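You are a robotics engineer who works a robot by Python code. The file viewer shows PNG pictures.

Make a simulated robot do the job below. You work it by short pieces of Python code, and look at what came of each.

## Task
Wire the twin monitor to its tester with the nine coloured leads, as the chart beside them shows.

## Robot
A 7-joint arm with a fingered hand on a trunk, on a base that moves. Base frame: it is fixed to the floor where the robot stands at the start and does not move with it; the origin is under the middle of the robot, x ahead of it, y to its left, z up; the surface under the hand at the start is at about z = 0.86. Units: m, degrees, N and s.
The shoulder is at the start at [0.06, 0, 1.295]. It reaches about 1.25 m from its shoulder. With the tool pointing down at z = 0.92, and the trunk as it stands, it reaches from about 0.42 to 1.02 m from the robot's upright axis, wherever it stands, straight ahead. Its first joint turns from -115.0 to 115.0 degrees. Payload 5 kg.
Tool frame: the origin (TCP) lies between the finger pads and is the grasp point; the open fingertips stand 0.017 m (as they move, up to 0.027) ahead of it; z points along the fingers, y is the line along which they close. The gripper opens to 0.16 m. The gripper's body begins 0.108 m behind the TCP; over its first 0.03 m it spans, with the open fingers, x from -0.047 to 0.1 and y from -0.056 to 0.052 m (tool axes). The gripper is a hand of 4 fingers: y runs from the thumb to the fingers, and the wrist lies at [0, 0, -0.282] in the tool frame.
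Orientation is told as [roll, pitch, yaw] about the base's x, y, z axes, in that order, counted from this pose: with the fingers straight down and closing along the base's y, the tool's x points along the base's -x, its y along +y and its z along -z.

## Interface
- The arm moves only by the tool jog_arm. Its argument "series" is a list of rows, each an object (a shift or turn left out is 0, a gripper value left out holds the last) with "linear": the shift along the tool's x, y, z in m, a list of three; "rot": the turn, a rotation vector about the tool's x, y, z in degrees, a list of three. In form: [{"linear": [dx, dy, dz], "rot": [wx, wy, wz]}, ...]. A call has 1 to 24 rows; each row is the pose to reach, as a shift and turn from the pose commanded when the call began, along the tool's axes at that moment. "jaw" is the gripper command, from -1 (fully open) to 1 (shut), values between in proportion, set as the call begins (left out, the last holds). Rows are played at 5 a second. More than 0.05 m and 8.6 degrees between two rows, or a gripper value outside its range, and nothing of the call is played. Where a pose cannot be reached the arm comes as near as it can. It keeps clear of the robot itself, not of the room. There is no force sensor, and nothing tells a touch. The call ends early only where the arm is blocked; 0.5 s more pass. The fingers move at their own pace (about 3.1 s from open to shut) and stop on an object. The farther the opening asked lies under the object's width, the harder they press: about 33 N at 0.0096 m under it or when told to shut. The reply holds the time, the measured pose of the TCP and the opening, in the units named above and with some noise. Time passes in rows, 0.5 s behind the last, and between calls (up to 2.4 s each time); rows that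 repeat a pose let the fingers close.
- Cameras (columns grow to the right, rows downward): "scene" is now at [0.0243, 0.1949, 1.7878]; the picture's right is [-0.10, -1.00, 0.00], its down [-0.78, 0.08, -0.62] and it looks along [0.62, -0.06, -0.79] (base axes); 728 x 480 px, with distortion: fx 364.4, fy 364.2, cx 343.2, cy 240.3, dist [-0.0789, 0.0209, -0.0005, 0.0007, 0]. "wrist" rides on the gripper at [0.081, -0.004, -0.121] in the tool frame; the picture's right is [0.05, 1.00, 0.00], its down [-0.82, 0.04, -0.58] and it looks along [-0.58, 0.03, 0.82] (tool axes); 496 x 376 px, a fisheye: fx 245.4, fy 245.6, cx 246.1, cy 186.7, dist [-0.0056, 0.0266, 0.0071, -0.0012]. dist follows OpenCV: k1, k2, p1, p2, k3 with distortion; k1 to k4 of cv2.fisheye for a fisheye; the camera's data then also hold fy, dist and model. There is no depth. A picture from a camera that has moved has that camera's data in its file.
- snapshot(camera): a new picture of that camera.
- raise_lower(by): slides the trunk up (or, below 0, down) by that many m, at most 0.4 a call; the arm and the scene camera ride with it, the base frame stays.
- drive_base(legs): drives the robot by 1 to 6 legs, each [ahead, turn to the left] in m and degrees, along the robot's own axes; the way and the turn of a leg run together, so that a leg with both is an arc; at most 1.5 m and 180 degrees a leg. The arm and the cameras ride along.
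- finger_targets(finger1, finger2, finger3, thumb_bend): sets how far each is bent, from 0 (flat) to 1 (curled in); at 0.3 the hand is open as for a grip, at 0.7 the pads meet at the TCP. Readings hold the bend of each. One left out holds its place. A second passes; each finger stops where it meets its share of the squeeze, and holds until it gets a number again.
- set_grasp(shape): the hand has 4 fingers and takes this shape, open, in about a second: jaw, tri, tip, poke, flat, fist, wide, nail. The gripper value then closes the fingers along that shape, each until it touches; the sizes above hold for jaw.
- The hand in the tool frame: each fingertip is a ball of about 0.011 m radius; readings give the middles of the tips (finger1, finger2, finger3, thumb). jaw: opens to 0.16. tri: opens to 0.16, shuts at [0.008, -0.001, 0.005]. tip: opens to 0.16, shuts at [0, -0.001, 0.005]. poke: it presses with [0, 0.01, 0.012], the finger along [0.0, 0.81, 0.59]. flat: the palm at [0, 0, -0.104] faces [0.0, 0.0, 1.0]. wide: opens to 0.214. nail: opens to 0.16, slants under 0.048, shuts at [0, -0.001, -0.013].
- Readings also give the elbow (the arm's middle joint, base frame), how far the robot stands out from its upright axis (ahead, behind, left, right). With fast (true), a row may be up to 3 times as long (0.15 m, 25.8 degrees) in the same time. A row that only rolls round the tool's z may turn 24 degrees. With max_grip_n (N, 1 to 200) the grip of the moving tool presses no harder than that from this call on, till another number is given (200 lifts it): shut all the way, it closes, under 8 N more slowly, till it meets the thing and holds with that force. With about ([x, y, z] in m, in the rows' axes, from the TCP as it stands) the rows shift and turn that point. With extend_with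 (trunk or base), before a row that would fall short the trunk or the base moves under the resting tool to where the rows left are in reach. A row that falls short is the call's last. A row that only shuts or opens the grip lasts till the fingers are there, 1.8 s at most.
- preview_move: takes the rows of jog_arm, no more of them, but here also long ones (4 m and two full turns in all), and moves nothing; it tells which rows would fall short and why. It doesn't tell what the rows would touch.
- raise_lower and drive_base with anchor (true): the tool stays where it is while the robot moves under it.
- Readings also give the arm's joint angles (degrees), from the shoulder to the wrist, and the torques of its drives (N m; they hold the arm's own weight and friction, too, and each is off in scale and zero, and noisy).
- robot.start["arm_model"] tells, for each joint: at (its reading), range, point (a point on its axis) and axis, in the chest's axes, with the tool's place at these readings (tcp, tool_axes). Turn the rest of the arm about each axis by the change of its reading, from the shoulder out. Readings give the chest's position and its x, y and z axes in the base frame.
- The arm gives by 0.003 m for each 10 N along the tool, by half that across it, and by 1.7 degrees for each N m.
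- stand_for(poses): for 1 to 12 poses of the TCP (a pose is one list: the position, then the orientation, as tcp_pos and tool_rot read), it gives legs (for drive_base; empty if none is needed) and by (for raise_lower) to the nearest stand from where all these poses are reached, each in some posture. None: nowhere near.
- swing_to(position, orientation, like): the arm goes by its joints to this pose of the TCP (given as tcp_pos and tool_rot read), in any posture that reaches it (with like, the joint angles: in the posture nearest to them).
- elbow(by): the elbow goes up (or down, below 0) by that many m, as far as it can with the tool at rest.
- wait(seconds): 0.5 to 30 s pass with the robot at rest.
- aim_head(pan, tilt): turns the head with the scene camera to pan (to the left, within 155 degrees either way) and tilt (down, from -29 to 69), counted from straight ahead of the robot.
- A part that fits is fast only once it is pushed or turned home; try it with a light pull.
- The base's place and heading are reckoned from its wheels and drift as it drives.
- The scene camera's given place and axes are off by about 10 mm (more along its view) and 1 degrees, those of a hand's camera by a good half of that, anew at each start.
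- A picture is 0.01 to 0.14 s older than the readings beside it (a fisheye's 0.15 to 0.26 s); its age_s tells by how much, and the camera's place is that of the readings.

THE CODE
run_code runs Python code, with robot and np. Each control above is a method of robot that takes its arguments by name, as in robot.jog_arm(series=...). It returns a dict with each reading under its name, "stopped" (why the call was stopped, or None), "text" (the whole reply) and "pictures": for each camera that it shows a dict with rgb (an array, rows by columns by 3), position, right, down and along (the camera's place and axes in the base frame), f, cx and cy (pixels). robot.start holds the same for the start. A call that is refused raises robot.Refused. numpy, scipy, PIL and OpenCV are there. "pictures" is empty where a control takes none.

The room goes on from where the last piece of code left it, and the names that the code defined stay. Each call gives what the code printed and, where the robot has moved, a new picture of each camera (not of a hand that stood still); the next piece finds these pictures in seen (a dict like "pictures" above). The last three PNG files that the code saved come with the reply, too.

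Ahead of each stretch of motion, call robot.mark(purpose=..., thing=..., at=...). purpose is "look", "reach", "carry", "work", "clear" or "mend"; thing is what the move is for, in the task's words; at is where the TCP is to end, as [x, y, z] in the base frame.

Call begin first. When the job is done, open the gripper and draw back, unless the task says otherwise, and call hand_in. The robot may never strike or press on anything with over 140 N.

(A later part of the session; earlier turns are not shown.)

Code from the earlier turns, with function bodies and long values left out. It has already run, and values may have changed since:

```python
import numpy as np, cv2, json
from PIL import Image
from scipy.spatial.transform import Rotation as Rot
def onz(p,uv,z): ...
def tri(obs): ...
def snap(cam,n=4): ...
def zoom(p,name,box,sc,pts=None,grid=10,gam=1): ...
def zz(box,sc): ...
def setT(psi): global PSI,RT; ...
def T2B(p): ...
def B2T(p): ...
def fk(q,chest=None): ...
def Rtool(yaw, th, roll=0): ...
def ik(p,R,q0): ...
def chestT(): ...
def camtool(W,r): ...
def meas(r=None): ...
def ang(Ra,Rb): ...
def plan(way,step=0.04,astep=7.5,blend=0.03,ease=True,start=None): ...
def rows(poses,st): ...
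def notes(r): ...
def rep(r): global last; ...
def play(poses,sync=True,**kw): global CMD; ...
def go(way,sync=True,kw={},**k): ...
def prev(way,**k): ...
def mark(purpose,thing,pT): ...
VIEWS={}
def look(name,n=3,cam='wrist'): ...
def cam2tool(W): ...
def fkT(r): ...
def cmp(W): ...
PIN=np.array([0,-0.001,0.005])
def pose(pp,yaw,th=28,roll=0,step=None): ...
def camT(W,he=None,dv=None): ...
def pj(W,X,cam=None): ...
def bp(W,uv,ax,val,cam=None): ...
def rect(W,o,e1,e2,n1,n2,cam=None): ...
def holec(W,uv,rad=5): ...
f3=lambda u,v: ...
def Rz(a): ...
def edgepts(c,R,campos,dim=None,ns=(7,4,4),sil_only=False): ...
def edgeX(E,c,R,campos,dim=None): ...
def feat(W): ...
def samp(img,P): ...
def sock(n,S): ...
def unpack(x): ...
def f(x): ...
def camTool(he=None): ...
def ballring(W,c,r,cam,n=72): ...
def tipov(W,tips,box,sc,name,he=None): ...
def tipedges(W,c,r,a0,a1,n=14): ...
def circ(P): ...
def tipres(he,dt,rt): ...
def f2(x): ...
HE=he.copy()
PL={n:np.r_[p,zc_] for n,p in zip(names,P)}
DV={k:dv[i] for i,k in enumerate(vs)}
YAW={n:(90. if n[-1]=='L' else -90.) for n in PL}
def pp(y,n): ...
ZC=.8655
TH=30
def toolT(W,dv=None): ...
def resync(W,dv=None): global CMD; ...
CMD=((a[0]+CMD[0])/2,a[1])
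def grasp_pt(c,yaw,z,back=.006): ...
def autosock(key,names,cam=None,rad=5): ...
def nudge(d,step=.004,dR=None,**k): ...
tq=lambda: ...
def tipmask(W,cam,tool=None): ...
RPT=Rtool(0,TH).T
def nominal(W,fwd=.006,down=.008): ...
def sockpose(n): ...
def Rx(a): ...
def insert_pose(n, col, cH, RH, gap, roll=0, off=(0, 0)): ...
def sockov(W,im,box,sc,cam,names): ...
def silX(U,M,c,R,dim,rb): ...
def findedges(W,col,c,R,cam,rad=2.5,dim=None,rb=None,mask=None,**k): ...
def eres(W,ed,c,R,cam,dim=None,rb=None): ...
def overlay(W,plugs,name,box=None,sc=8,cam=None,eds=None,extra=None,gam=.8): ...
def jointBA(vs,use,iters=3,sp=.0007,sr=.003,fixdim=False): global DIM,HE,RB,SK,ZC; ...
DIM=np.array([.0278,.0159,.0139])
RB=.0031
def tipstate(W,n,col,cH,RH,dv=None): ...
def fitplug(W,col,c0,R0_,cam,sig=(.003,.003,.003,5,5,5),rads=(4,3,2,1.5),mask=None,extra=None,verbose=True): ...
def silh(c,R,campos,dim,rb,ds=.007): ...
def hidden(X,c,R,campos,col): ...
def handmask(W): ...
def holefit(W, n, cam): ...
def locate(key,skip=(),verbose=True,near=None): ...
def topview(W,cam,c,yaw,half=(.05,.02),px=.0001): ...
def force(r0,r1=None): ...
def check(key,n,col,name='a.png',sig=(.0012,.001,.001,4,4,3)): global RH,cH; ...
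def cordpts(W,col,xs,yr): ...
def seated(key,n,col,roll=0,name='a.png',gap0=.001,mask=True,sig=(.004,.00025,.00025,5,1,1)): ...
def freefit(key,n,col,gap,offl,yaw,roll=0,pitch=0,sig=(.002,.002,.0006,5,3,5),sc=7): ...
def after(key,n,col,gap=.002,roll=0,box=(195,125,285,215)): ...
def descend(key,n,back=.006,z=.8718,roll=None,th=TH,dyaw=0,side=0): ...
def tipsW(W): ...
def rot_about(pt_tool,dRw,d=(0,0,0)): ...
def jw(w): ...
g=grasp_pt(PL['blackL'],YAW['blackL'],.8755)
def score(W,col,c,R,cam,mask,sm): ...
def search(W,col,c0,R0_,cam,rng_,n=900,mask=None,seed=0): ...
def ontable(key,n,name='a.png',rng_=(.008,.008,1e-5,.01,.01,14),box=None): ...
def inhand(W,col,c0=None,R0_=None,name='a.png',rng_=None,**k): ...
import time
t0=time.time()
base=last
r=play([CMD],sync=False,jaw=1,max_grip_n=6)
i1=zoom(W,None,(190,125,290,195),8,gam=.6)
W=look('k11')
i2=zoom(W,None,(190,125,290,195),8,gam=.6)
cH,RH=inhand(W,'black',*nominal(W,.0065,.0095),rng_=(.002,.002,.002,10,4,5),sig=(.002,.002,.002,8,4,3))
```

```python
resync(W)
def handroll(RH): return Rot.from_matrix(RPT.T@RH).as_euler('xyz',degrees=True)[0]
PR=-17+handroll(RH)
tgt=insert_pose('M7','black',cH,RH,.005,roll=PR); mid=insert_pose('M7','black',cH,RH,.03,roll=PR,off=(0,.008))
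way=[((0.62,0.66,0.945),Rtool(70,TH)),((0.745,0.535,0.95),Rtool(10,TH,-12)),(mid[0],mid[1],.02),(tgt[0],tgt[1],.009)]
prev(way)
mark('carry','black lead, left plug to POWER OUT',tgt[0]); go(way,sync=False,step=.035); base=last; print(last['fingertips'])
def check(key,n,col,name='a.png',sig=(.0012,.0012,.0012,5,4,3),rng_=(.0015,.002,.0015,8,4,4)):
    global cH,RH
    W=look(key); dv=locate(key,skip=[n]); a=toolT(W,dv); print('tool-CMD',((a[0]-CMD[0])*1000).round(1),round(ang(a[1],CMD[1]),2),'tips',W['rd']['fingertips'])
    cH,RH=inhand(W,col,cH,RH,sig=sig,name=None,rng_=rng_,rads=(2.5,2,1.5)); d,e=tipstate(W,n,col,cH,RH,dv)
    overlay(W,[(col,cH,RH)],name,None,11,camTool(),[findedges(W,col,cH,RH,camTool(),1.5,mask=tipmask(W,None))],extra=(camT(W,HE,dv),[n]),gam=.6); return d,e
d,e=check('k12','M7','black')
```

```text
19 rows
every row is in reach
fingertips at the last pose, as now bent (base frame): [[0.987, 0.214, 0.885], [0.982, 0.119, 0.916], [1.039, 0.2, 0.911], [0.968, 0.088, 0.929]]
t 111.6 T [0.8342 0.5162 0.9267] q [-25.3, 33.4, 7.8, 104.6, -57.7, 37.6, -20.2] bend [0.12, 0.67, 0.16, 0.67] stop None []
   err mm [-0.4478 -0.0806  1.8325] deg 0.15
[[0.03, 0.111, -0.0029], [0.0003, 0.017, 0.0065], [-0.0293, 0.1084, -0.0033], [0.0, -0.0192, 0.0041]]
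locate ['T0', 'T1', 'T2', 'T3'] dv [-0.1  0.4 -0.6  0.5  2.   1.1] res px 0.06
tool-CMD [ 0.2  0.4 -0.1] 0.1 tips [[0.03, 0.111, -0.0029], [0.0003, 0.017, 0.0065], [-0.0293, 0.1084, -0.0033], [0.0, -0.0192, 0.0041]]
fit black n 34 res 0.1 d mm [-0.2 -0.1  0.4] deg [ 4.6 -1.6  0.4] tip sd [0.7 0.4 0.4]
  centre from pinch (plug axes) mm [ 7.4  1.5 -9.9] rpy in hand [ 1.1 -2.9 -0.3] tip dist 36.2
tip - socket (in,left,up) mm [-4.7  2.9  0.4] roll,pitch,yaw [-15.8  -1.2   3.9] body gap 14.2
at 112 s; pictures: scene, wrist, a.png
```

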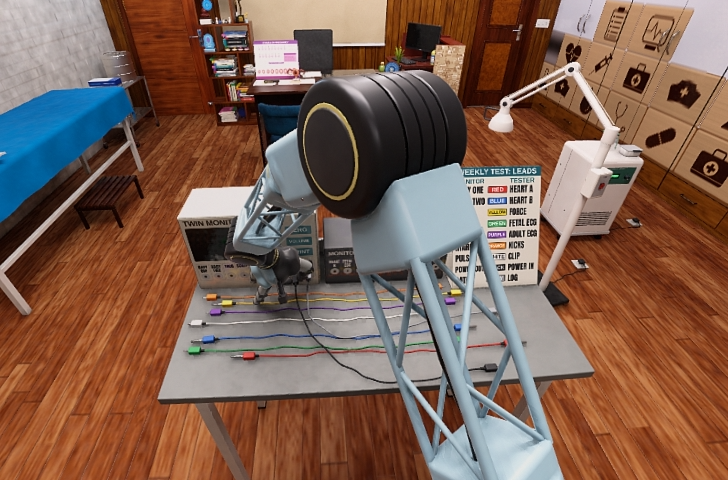

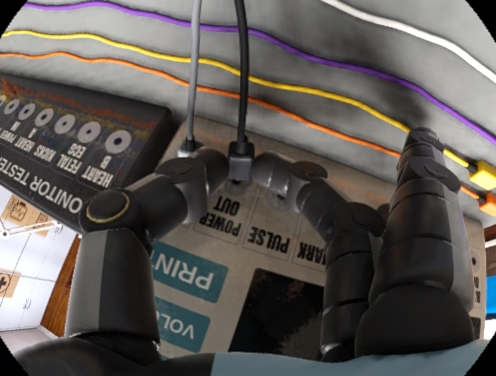

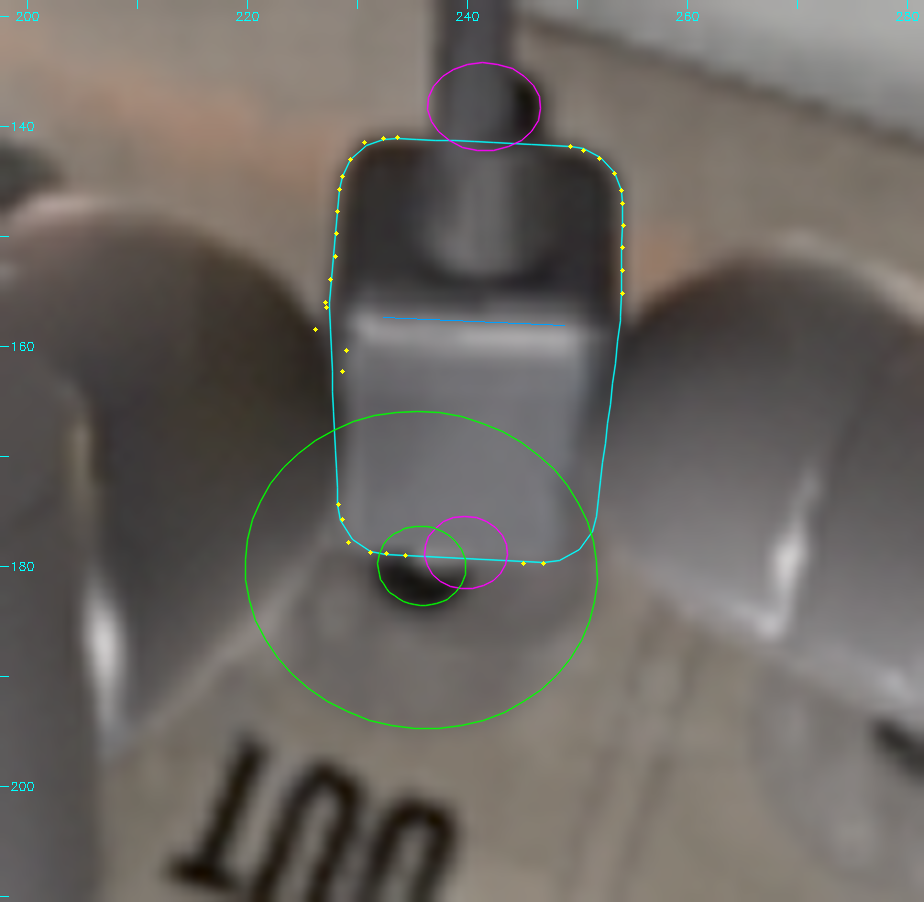

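```python
go([(CMD[0]+[.0025,-.0023,-.0002],CMD[1],.002)],sync=False,ease=False); force(base)
d,e=check('k13','M7','black',rng_=None,sig=(.001,.001,.001,4,3,3))
```

```text
t 112.3 T [0.8351 0.5142 0.9267] q [-25.1, 33.4, 7.8, 104.6, -57.7, 37.5, -20.4] bend [0.12, 0.67, 0.16, 0.67] stop None []
   err mm [-2.091   0.1906  2.0325] deg 0.09
   force on hand (u,v,z) N [-1.5  0.5  0.7]
locate ['T0', 'T1', 'T2', 'T3'] dv [-0.1 -0.7 -0.4  0.6  1.4 -0. ] res px 0.12
tool-CMD [-2.   0.8  0.9] 0.07 tips [[0.03, 0.111, -0.0029], [0.0003, 0.017, 0.0065], [-0.0293, 0.1084, -0.0033], [0.0, -0.0192, 0.0041]]
fit black n 34 res 0.1 d mm [0.  0.1 0. ] deg [ 0.4 -0.2  0.4] tip sd [0.6 0.4 0.5]
  centre from pinch (plug axes) mm [ 7.4  1.5 -9.9] rpy in hand [ 1.5 -3.1  0.1] tip dist 36.2
tip - socket (in,left,up) mm [-4.4  1.2  1.1] roll,pitch,yaw [-15.5  -1.2   4.2] body gap 13.9
at 112 s; pictures: scene, wrist, a.png
```

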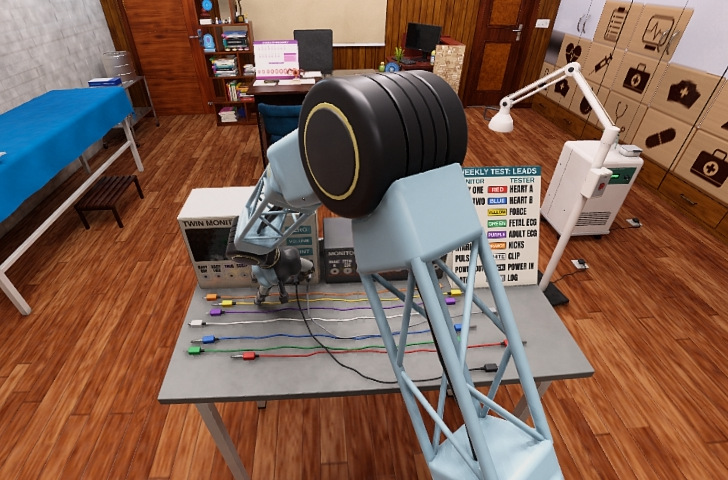

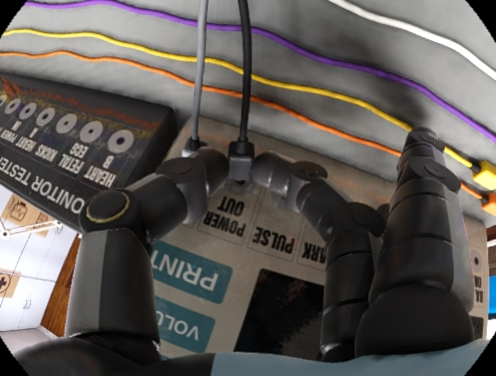

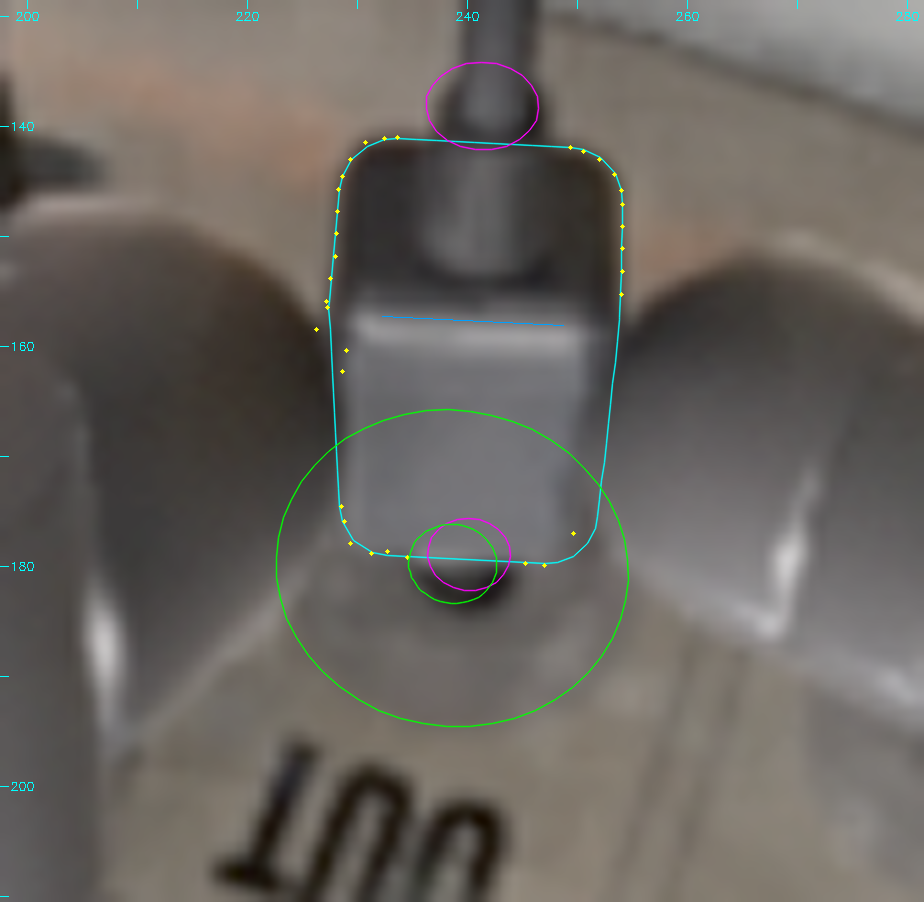

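```python
mark('work','black lead, left plug into POWER OUT',CMD[0]+[.014,0,0])
go([(CMD[0]+[.002,0,-.0005],CMD[1],.002),(CMD[0]+[.0105,0,-.0005],CMD[1],.003)],sync=False,ease=False); force(base)
d,e=check('k14','M7','black',rng_=(.003,.002,.002,6,8,5),sig=(.002,.001,.001,4,4,3))
```

```text
t 113.6 T [0.8456 0.5126 0.927 ] q [-24.5, 34.2, 8.0, 103.1, -57.1, 37.7, -21.8] bend [0.1, 0.67, 0.15, 0.67] stop None []
   err mm [-2.0651 -1.4364  2.8325] deg 0.19
   force on hand (u,v,z) N [-4.4  0.2  2. ]
locate ['T0', 'T1', 'T2', 'T3'] dv [ 0.  -0.  -0.1 -0.3  0.2  0.6] res px 0.03
tool-CMD [-1.6 -1.4  0.8] 0.18 tips [[0.0295, 0.1142, -0.0052], [0.0002, 0.016, 0.0058], [-0.0301, 0.1088, -0.0042], [0.0, -0.0182, 0.0041]]
fit black n 27 res 0.08 d mm [0.  0.6 0.2] deg [ 0.9 -0.9  3.8] tip sd [0.9 0.5 0.4]
  centre from pinch (plug axes) mm [  7.8   0.9 -11.5] rpy in hand [ 4.3 -3.   2.1] tip dist 34.2
tip - socket (in,left,up) mm [ 6.7 -0.1 -1. ] roll,pitch,yaw [-12.6  -0.5   6.2] body gap 2.8
at 114 s; pictures: scene, wrist, a.png
```

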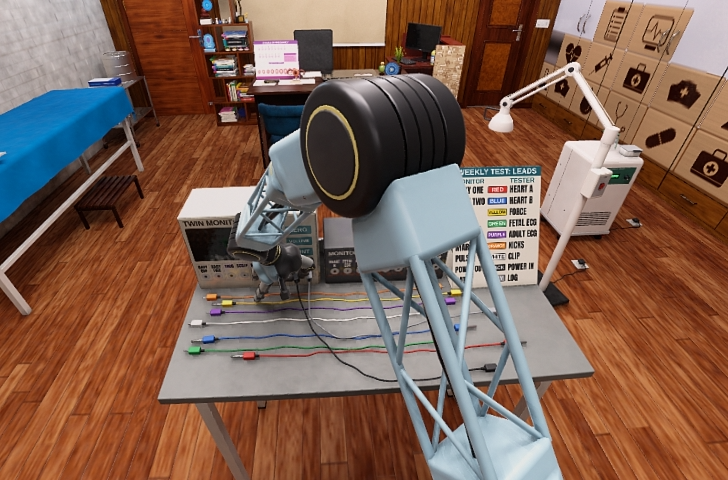

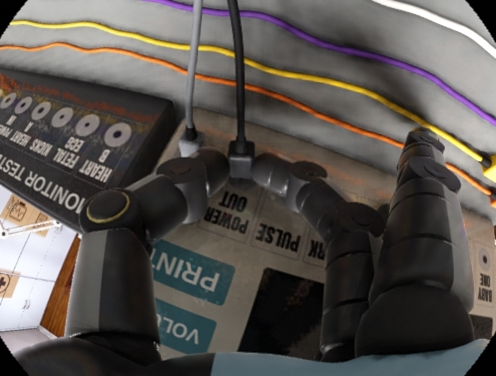

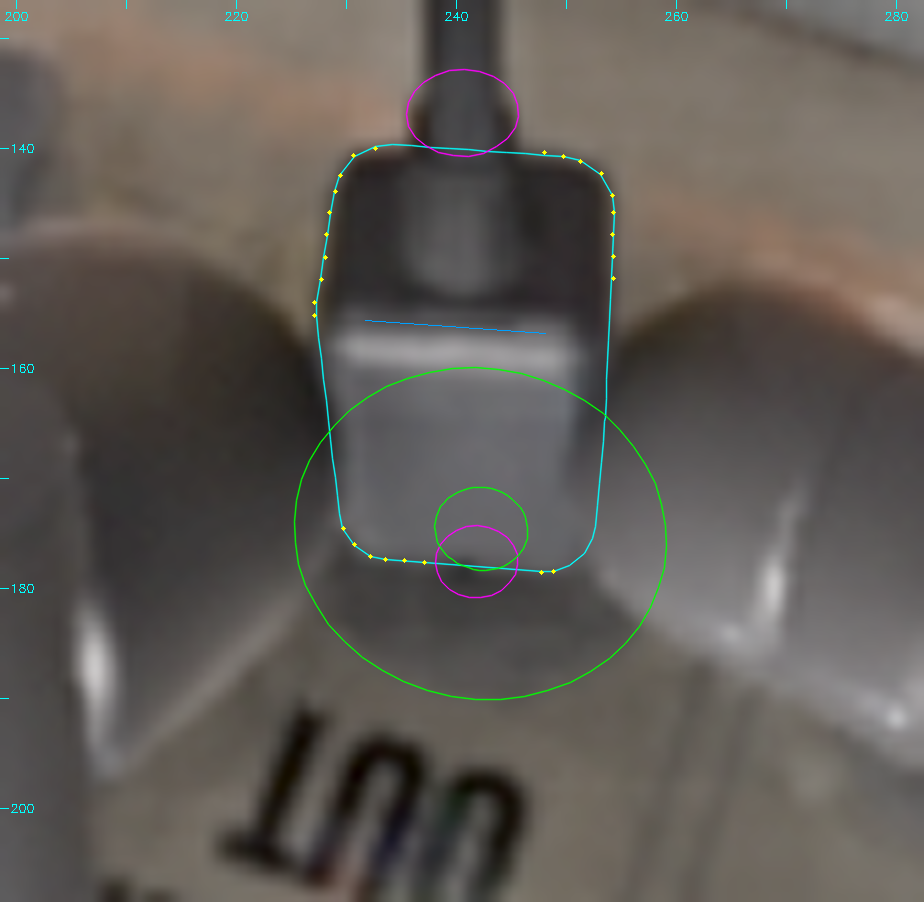

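```python
def behind(key,n,roll=-10,up=.009,dist=.0445,side=0,th=TH,yaw=1,opening=.021):
    resync(VIEWS[key],DV[key]); s,_=sockpose(n); p,R=CMD
    pin=p+R@PIN; back=s[0]-dist-pin[0]
    play([CMD,CMD]+plan([(p+[back,0,.001],R,.007)]),sync=False,jaw=jw(opening),max_grip_n=30)
    play(plan([pose(s+[-dist,side,0],yaw,th,roll,step=.004)]),sync=False,jaw=jw(.004))
behind('k14','M7',side=-.001); base=last
W=look('k15'); dv=locate('k15',skip=['M7']); a=toolT(W,dv); print('tool-CMD',((a[0]-CMD[0])*1000).round(1),'pinch-socket',(a[0]+a[1]@PIN-sockpose('M7')[0])*1000,last['fingertips'])
Image.fromarray(after('k15','M7','black',.004,-15)).save('a.png')
```

```text
t 116.3 T [0.8252 0.5118 0.9273] q [-25.7, 32.6, 7.5, 105.9, -57.9, 37.4, -19.3] bend [0.03, 0.65, 0.05, 0.65] stop None []
   err mm [-0.8366 -0.794   1.3172] deg 0.25
t 117.9 T [0.8269 0.5116 0.9163] q [-24.9, 31.9, 6.1, 108.6, -59.4, 29.5, -13.2] bend [0.03, 0.69, 0.01, 0.69] stop None []
   err mm [ 0.8645 -1.1105  1.2559] deg 0.22
locate ['T0', 'T1', 'T2', 'T3', 'T4'] dv [ 0.  -0.2 -0.1  0.   0.1  0.5] res px 0.05
tool-CMD [ 1.5 -0.6 -0.8] pinch-socket [-42.9895  -1.6217  -0.7539] [[0.03, 0.1222, -0.0124], [-0.0004, 0.0126, 0.0062], [-0.03, 0.1248, -0.0145], [0.0002, -0.0147, 0.0038]]
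   tool-CMD [ 1.5 -0.6 -0.8] pinch-socket [-43.   -1.6  -0.8] [-0.0004, 0.0126, 0.0062] [0.0002, -0.0147, 0.0038] nsock 5 dv [ 0.  -0.2 -0.1  0.   0.1  0.5]
fit black n 17 res 0.22 d mm [-5.8 -1.3 -0.2] deg [0.6 0.4 3.5] tip sd [1.1 0.7 0.5]
   k15 front face (in,left,up) [-9.8 -0.6 -0.2] rpy [-14.4   1.2   3.3]
at 118 s; pictures: scene, wrist, a.png
```

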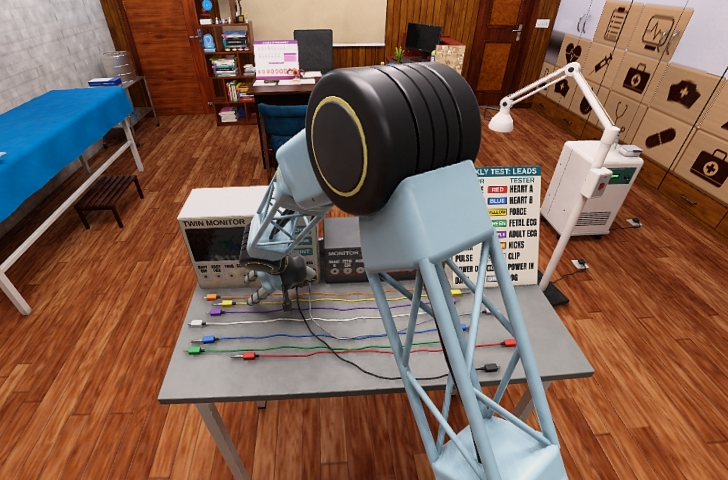

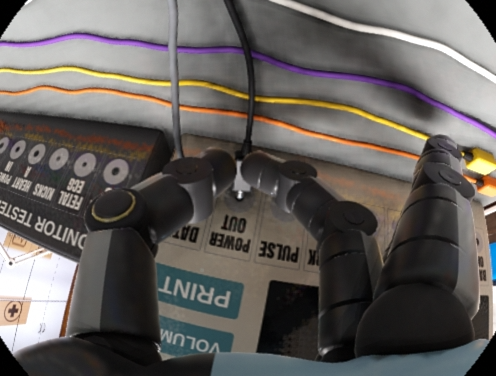

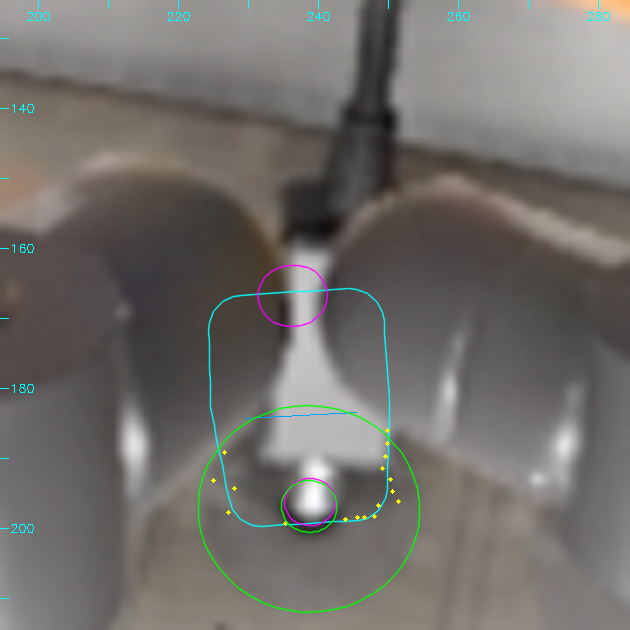

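```python
W=look('k16'); dv=locate('k16',skip=['M7']); cam=camT(W,HE,dv); s,Rs_=sockpose('M7')
R=Rs_@Rot.from_euler('xyz',[-12,-32,-8],degrees=True).as_matrix(); c=s+[.001,0,0]-R[:,0]*(.0095+.014)
i1=overlay(W,[('black',c,R)],None,(205,120,285,215),9,cam,extra=(cam,['M7']),gam=.6)
i2=zoom(seen['wrist'],None,(205,120,285,215),9,gam=.6)
Image.fromarray(np.hstack([i1,i2])).save('a.png')
```

```text
locate ['T0', 'T1', 'T2', 'T3', 'T4'] dv [ 0.  -0.2 -0.1  0.   0.1  0.5] res px 0.05
at 118 s; pictures: a.png
```

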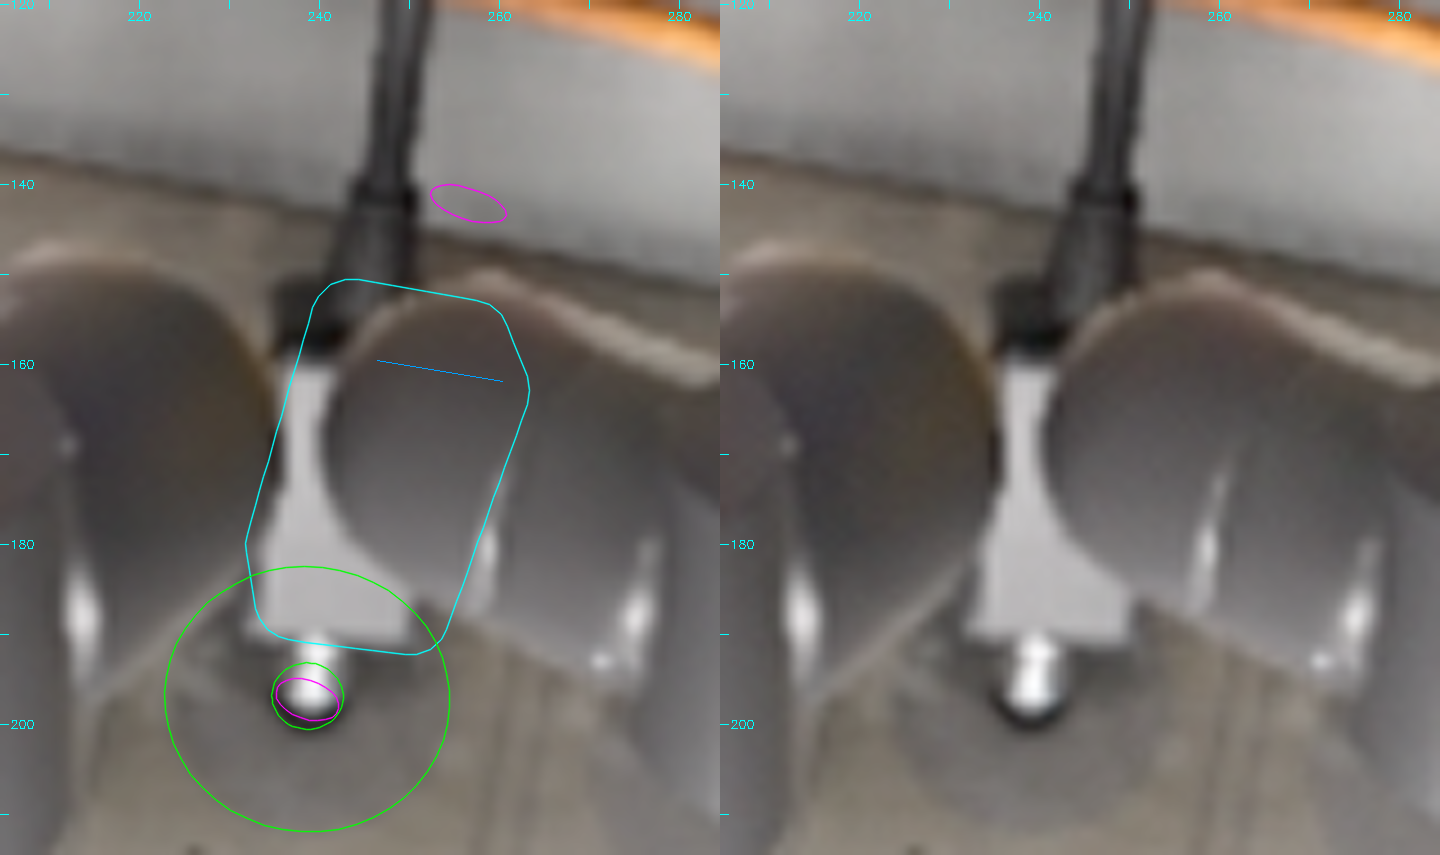

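```python
mark('mend','black lead, left plug',CMD[0]+[-.004,0,0])
play([(CMD[0]+[-.004,0,.001],CMD[1])]*2,sync=False,jaw=jw(.022))
W=look('k17'); dv=locate('k17',skip=['M7']); cam=camT(W,HE,dv)
R=Rs_@Rot.from_euler('xyz',[-15,-32,0],degrees=True).as_matrix(); c=s+[.001,0,0]-R[:,0]*(.0095+.014)
tipc=lambda c,R:(Rs_.T@(c+R[:,0]*(.0235-.0025)-s)-[0,0,0])/np.array([.002,.0007,.0007])
c,R=search(W,'black',c,R,cam,(.003,.003,.003,10,8,8),mask=tipmask(W,None))
c,R,ed=fitplug(W,'black',c,R,cam,sig=(.003,.003,.003,8,8,8),mask=tipmask(W,None),rads=(2.5,2,1.5),extra=tipc)
print(Rs_.T@(c-s)*1000,Rot.from_matrix(Rs_.T@R).as_euler('xyz',degrees=True),'tip',Rs_.T@(c+R[:,0]*.0235-s)*1000)
overlay(W,[('black',c,R)],'a.png',(190,110,300,215),9,cam,[ed],extra=(cam,['M7']),gam=.6)
```

```text
t 118.8 T [0.8228 0.5122 0.916 ] q [-25.2, 31.6, 6.0, 109.1, -59.5, 29.5, -12.8] bend [0.02, 0.65, 0.01, 0.65] stop None []
   err mm [ 0.8055 -0.4983 -0.0441] deg 0.22
locate ['M6', 'T0', 'T1', 'T2', 'T3', 'T4'] dv [ 0.8 -0.3  0.5  0.7 -2.8  0.8] res px 0.05
fit black n 53 res 0.22 d mm [ 1.6  1.6 -2.8] deg [  0.1 -13.9  -1.1] tip sd [0.7 0.3 0.9]
[-14.3191  -0.1867 -14.6213] [-11.3116 -41.431    3.3194] tip [3.2705 0.8335 0.929 ]
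at 119 s; pictures: scene, wrist, a.png
```

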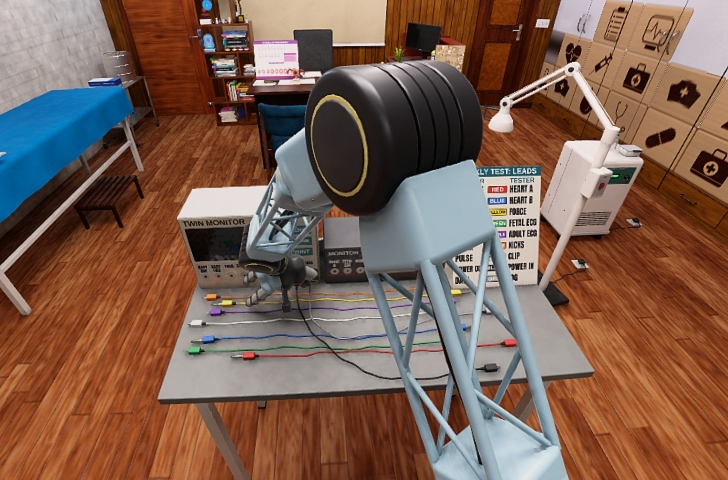

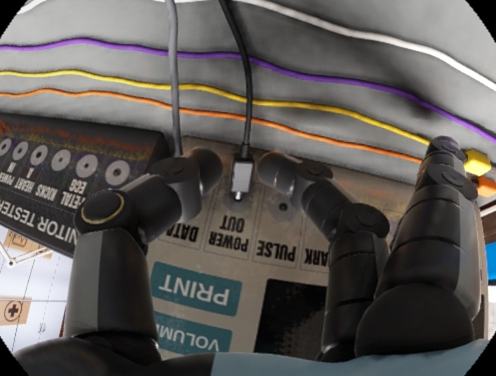

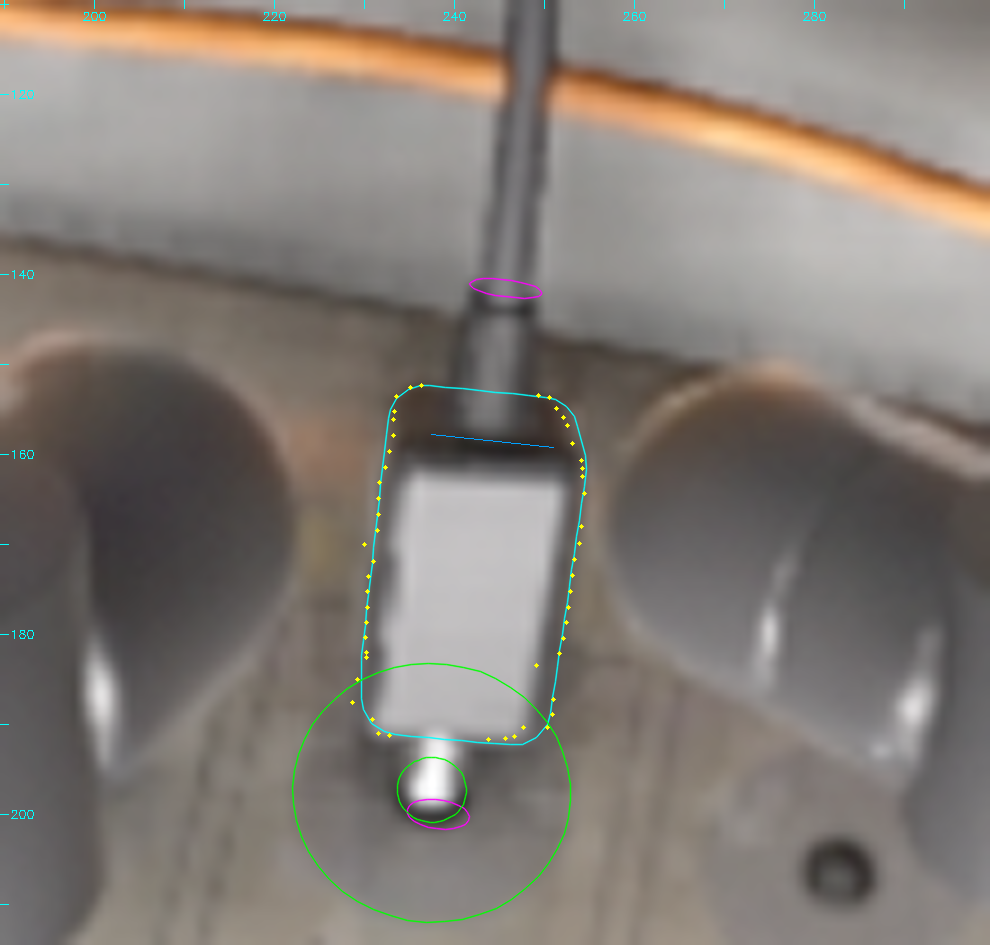

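```python
resync(W,dv)
g=s+[-.0365,.0015,-.029]
way=[pose(s+[-.044,.0015,-.012],1,25,-6,step=.006),pose(g,1,25,-5,step=.005)]
mark('mend','black lead, left plug',way[-1][0]); base=last
go(way,sync=False,kw=dict(jaw=jw(.014))); force(base)
W=look('k18'); dv=locate('k18',skip=['M7']); a=toolT(W,dv); print('tool-CMD',((a[0]-CMD[0])*1000).round(1),'pinch-socket',(a[0]+a[1]@PIN-s)*1000,last['fingertips'])
cam=camT(W,HE,dv); overlay(W,[('black',c,R)],'a.png',(170,130,310,245),8,cam,extra=(cam,['M7']),gam=.6)
```

```text
t 120.5 T [0.8313 0.5161 0.8893] q [-18.9, 34.6, 10.9, 106.3, -51.7, 27.8, -20.7] bend [0.05, 0.66, 0.02, 0.66] stop None []
   err mm [-3.1072  1.1637  2.9195] deg 0.61
   force on hand (u,v,z) N [-7.5  0.1  4.8]
locate ['M6', 'T1', 'T2', 'T3'] dv [ 0.5 -1.4  0.   1.8 -0.7 -2.9] res px 0.11
tool-CMD [-1.4  0.4  3.4] pinch-socket [-37.8672   1.8377 -25.593 ] [[0.0297, 0.1189, -0.0099], [-0.0003, 0.0183, 0.0066], [-0.03, 0.1236, -0.0133], [-0.0001, -0.018, 0.003]]
at 121 s; pictures: scene, wrist, a.png
```

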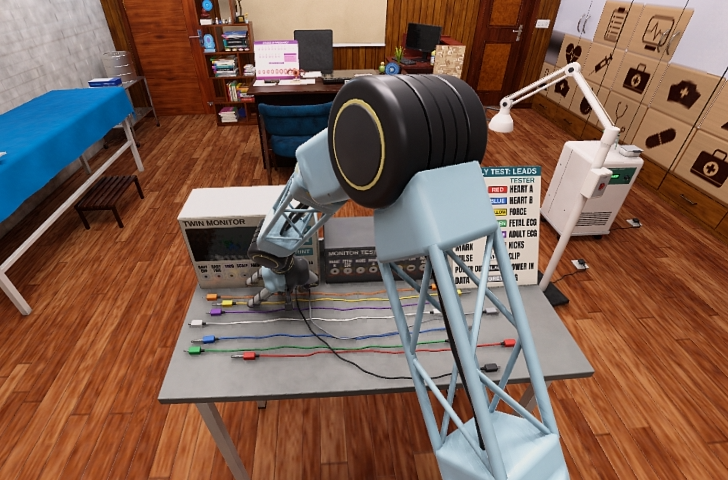

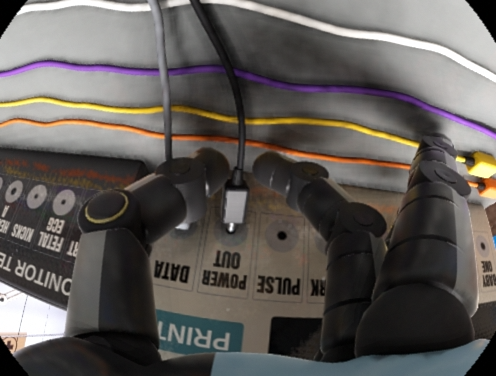

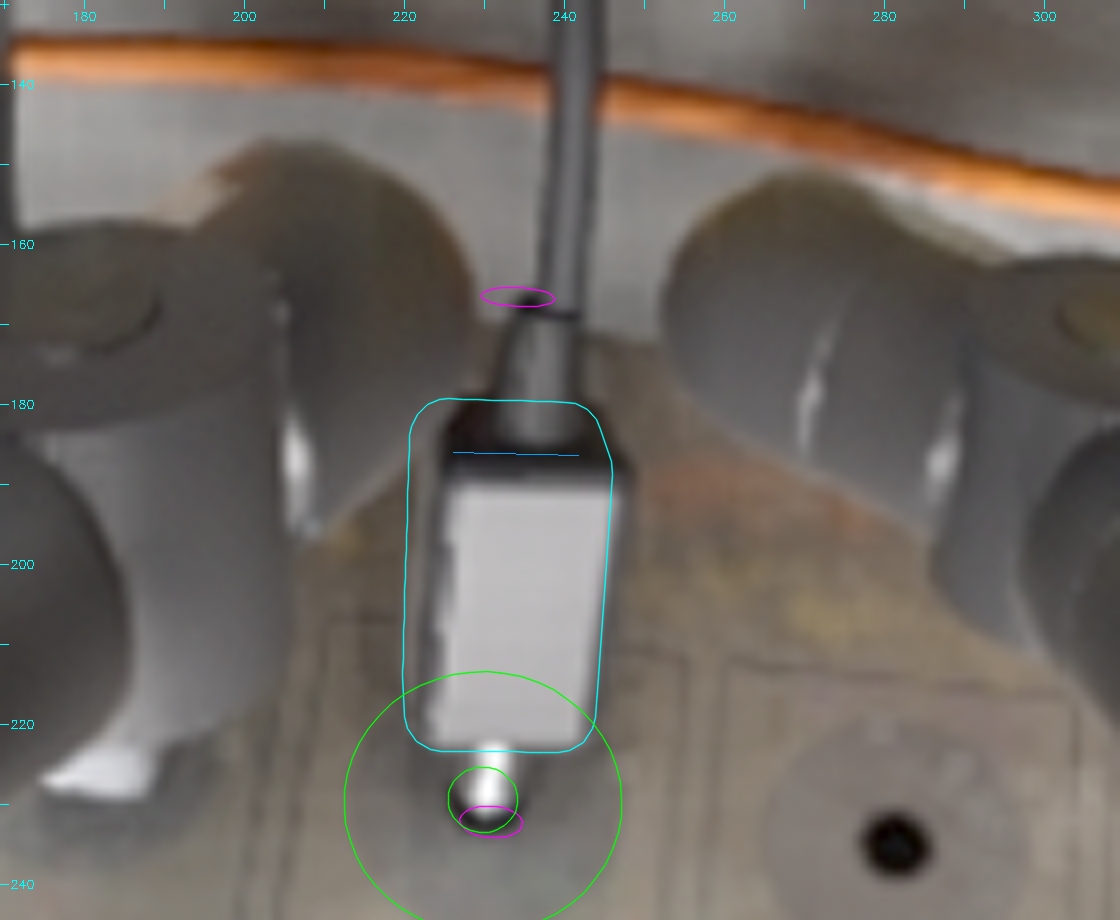

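```python
import inspect
W=look('k19'); zoom(W,'a.png',(170,100,330,250),6,gam=.6)
Image.fromarray(W['rgb']).resize((992,752)).save('b.png')
```

```text
at 121 s; pictures: a.png, b.png
```

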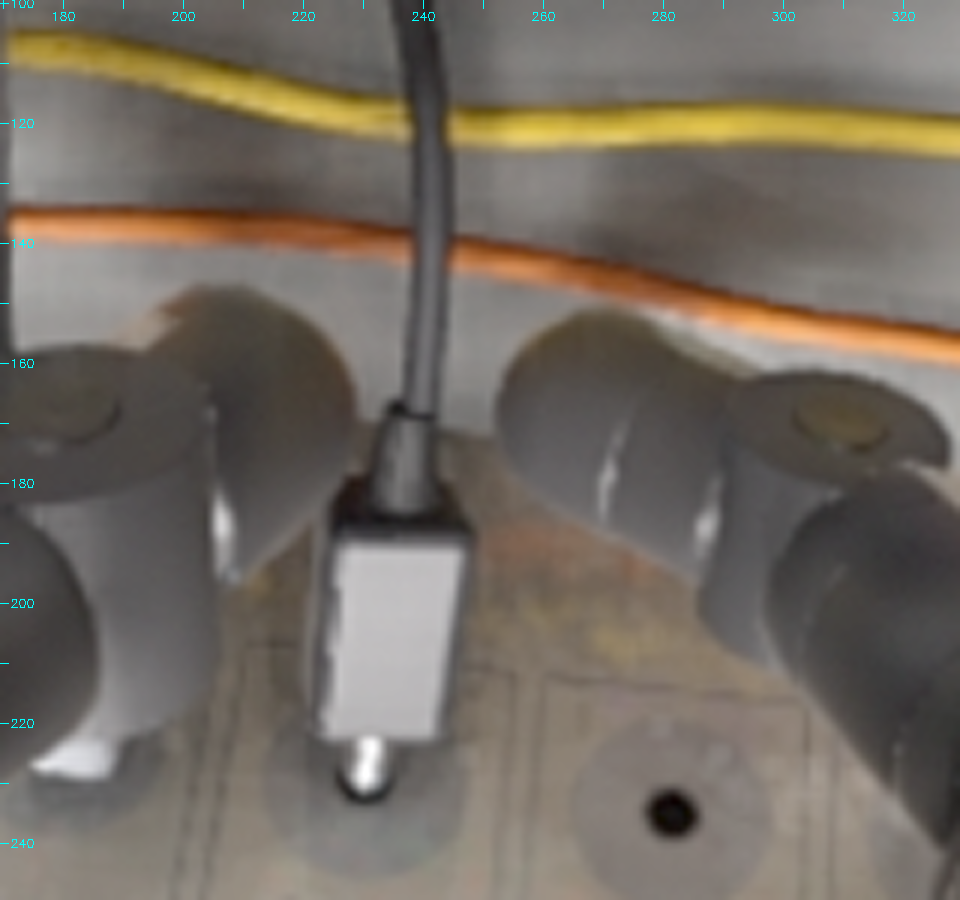

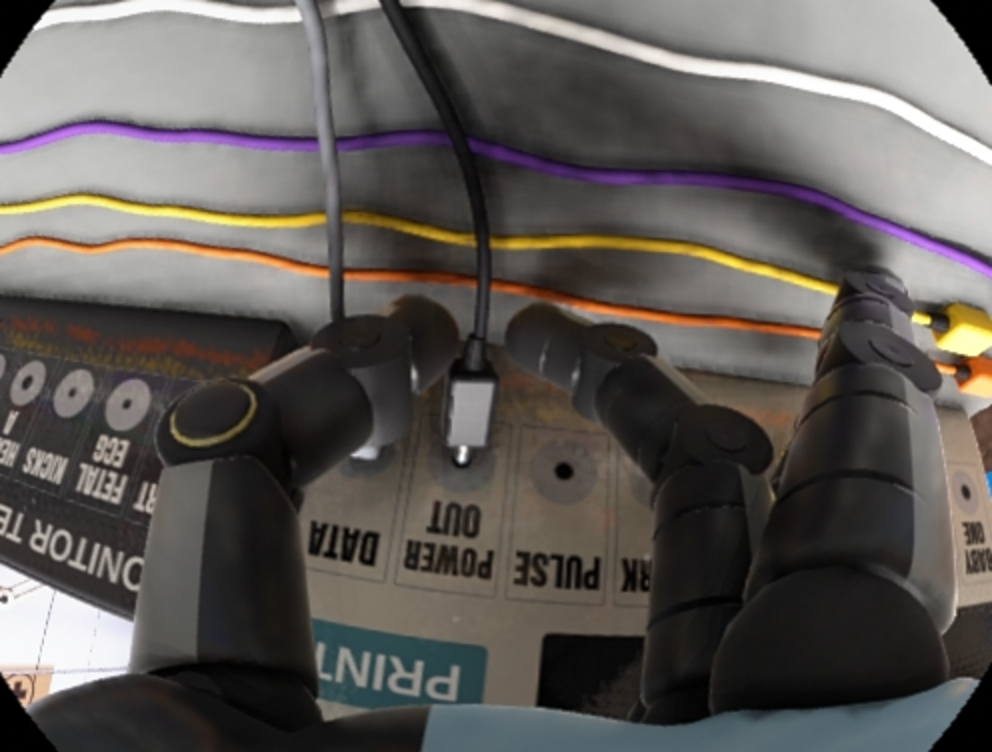

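```python
mark('mend','black lead, monitor plug',CMD[0])
b0=last
play([CMD,CMD],sync=False,jaw=jw(.003),max_grip_n=6); force(b0)
W=look('k20'); dv=locate('k20',skip=['M7']); a=toolT(W,dv); print('pinch-socket',((a[0]+a[1]@PIN-s)*1000).round(1),'tool-CMD',((a[0]-CMD[0])*1000).round(1),last['fingertips'],last['grip_width'])
zoom(W,'a.png',(170,100,330,250),6,gam=.6)
```

```text
t 122.0 T [0.8328 0.5146 0.8875] q [-18.4, 34.7, 11.2, 106.2, -51.3, 27.4, -21.2] bend [0.13, 0.7, 0.17, 0.68] stop None []
   err mm [-1.6574 -0.2498  1.1195] deg 0.43
   force on hand (u,v,z) N [ 4.5 -1.3 -3.8]
locate ['M6', 'T1', 'T2', 'T3'] dv [ 0.7  0.2 -0.2 -1.6 -0.2  3.2] res px 0.03
pinch-socket [-36.8   2.3 -28.1] tool-CMD [-0.3  0.8  0.9] [[0.0308, 0.1105, -0.003], [-0.0001, 0.0114, 0.0049], [-0.0298, 0.1071, -0.0008], [0.0006, -0.0143, 0.0034]] 0.006
at 122 s; pictures: scene, wrist, a.png
```

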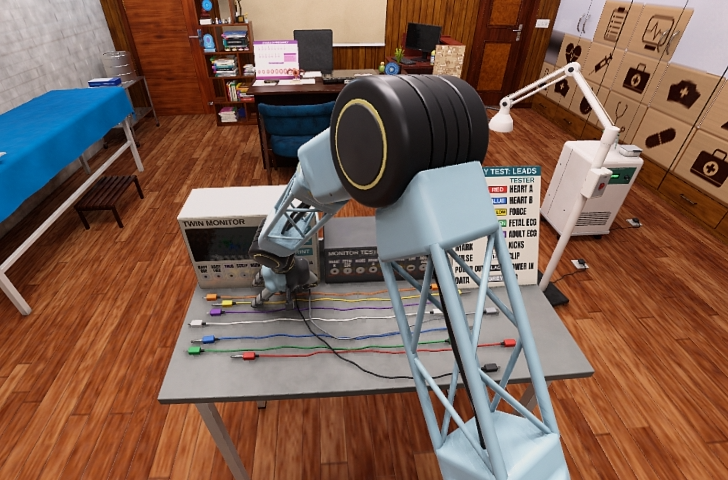

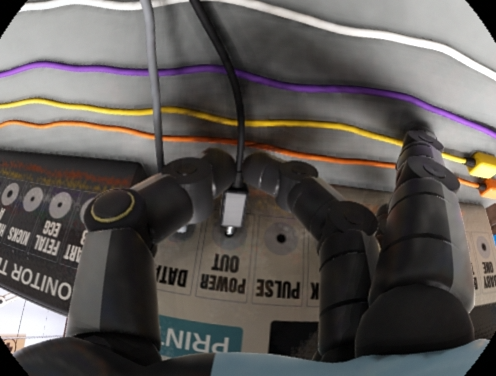

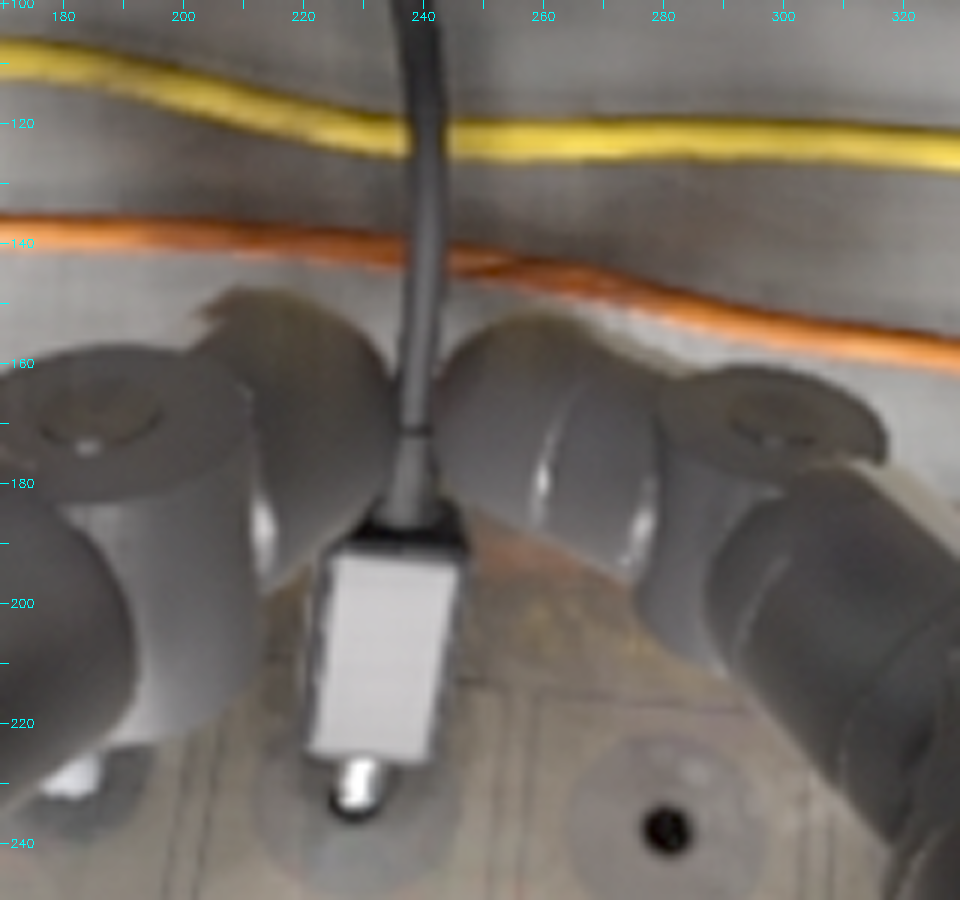

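```python
resync(VIEWS['k20'],DV['k20'])
b0=last
way=[]
for f in np.linspace(0,1,7)[1:]:
    an=np.radians(35.9*(1-f)-.5*f); r=.0479-.002*f
    way.append(pose(s+[.002-r*np.cos(an),.0023*(1-f)+.0005*f,-r*np.sin(an)],1,25,-5-5*f,step=.004))
mark('mend','black lead, monitor plug',way[-1][0])
go(way,sync=False); force(b0)
im=after('k21','M7','black',gap=.006,roll=-12); Image.fromarray(im).save('a.png')
```

```text
t 124.4 T [0.8249 0.5125 0.916 ] q [-19.9, 33.1, 11.7, 105.0, -50.4, 34.5, -23.6] bend [0.15, 0.7, 0.15, 0.69] stop None []
   err mm [-2.0759 -1.8108  0.357 ] deg 0.36
   force on hand (u,v,z) N [-0.2 -0.1 -1.5]
   tool-CMD [ 0.1 -0.8 -1.1] pinch-socket [-43.8  -0.3  -0.7] [-0.0003, 0.0111, 0.0059] [-0.0001, -0.0145, 0.0037] nsock 5 dv [ 0.1  0.5 -0.2  1.6  0.6  0.5]
fit black n 25 res 0.24 d mm [-0.6 -1.  -0.1] deg [-8.3  0.2  2.8] tip sd [0.8 0.4 0.5]
   k21 front face (in,left,up) [-6.6 -0.3 -0.1] rpy [-20.2   0.9   2.6]
at 124 s; pictures: scene, wrist, a.png
```

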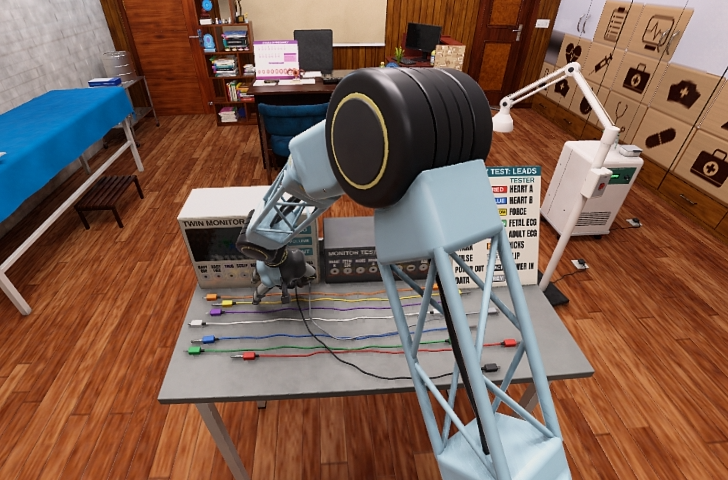

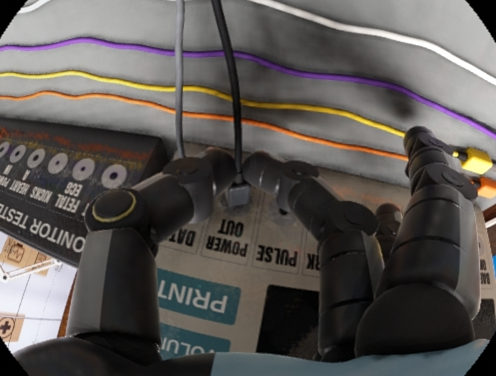

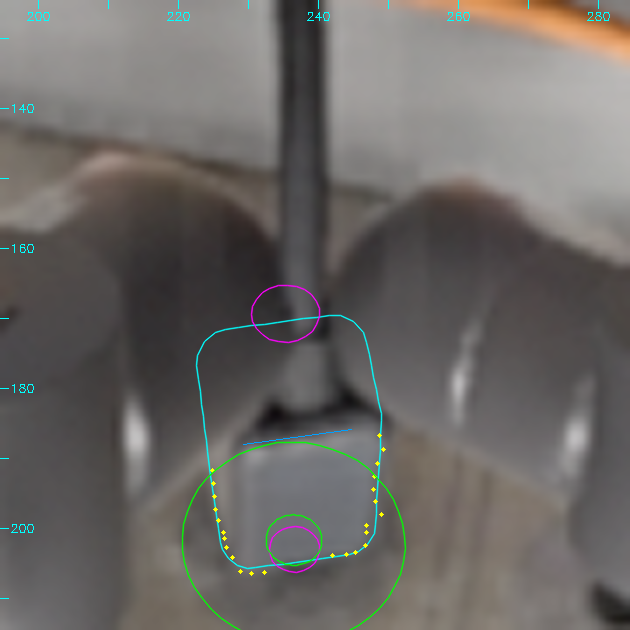

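```python
b0=last
mark('work','black lead, monitor plug',CMD[0]+[.012,0,0])
go([(CMD[0]+[.0125,0.0003,0.0005],CMD[1],.0025)],sync=False,kw=dict(jaw=jw(.003),max_grip_n=30)); force(b0)
im=after('k22','M7','black',gap=.001,roll=-18); Image.fromarray(im).save('a.png')
```

```text
t 126.0 T [0.8331 0.5133 0.9159] q [-19.4, 33.9, 12.0, 103.5, -49.8, 35.1, -24.8] bend [0.26, 0.7, 0.27, 0.69] stop None []
   err mm [-6.4206 -1.3231 -0.243 ] deg 0.54
   force on hand (u,v,z) N [-10.8  -3.6   2.1]
   tool-CMD [-4.8 -0.7 -1.5] pinch-socket [-36.2   0.1  -0.6] [0.0003, 0.0099, 0.0053] [-0.0007, -0.0127, 0.0034] nsock 4 dv [ 0.4  0.2 -0.1  1.3 -0.3  2.3]
fit black n 24 res 0.18 d mm [ 2.  -0.1 -0. ] deg [-4.1  0.   2.3] tip sd [0.8 0.3 0.5]
   k22 front face (in,left,up) [ 1.   0.4 -0.2] rpy [-22.    0.8   2.1]
at 126 s; pictures: scene, wrist, a.png
```

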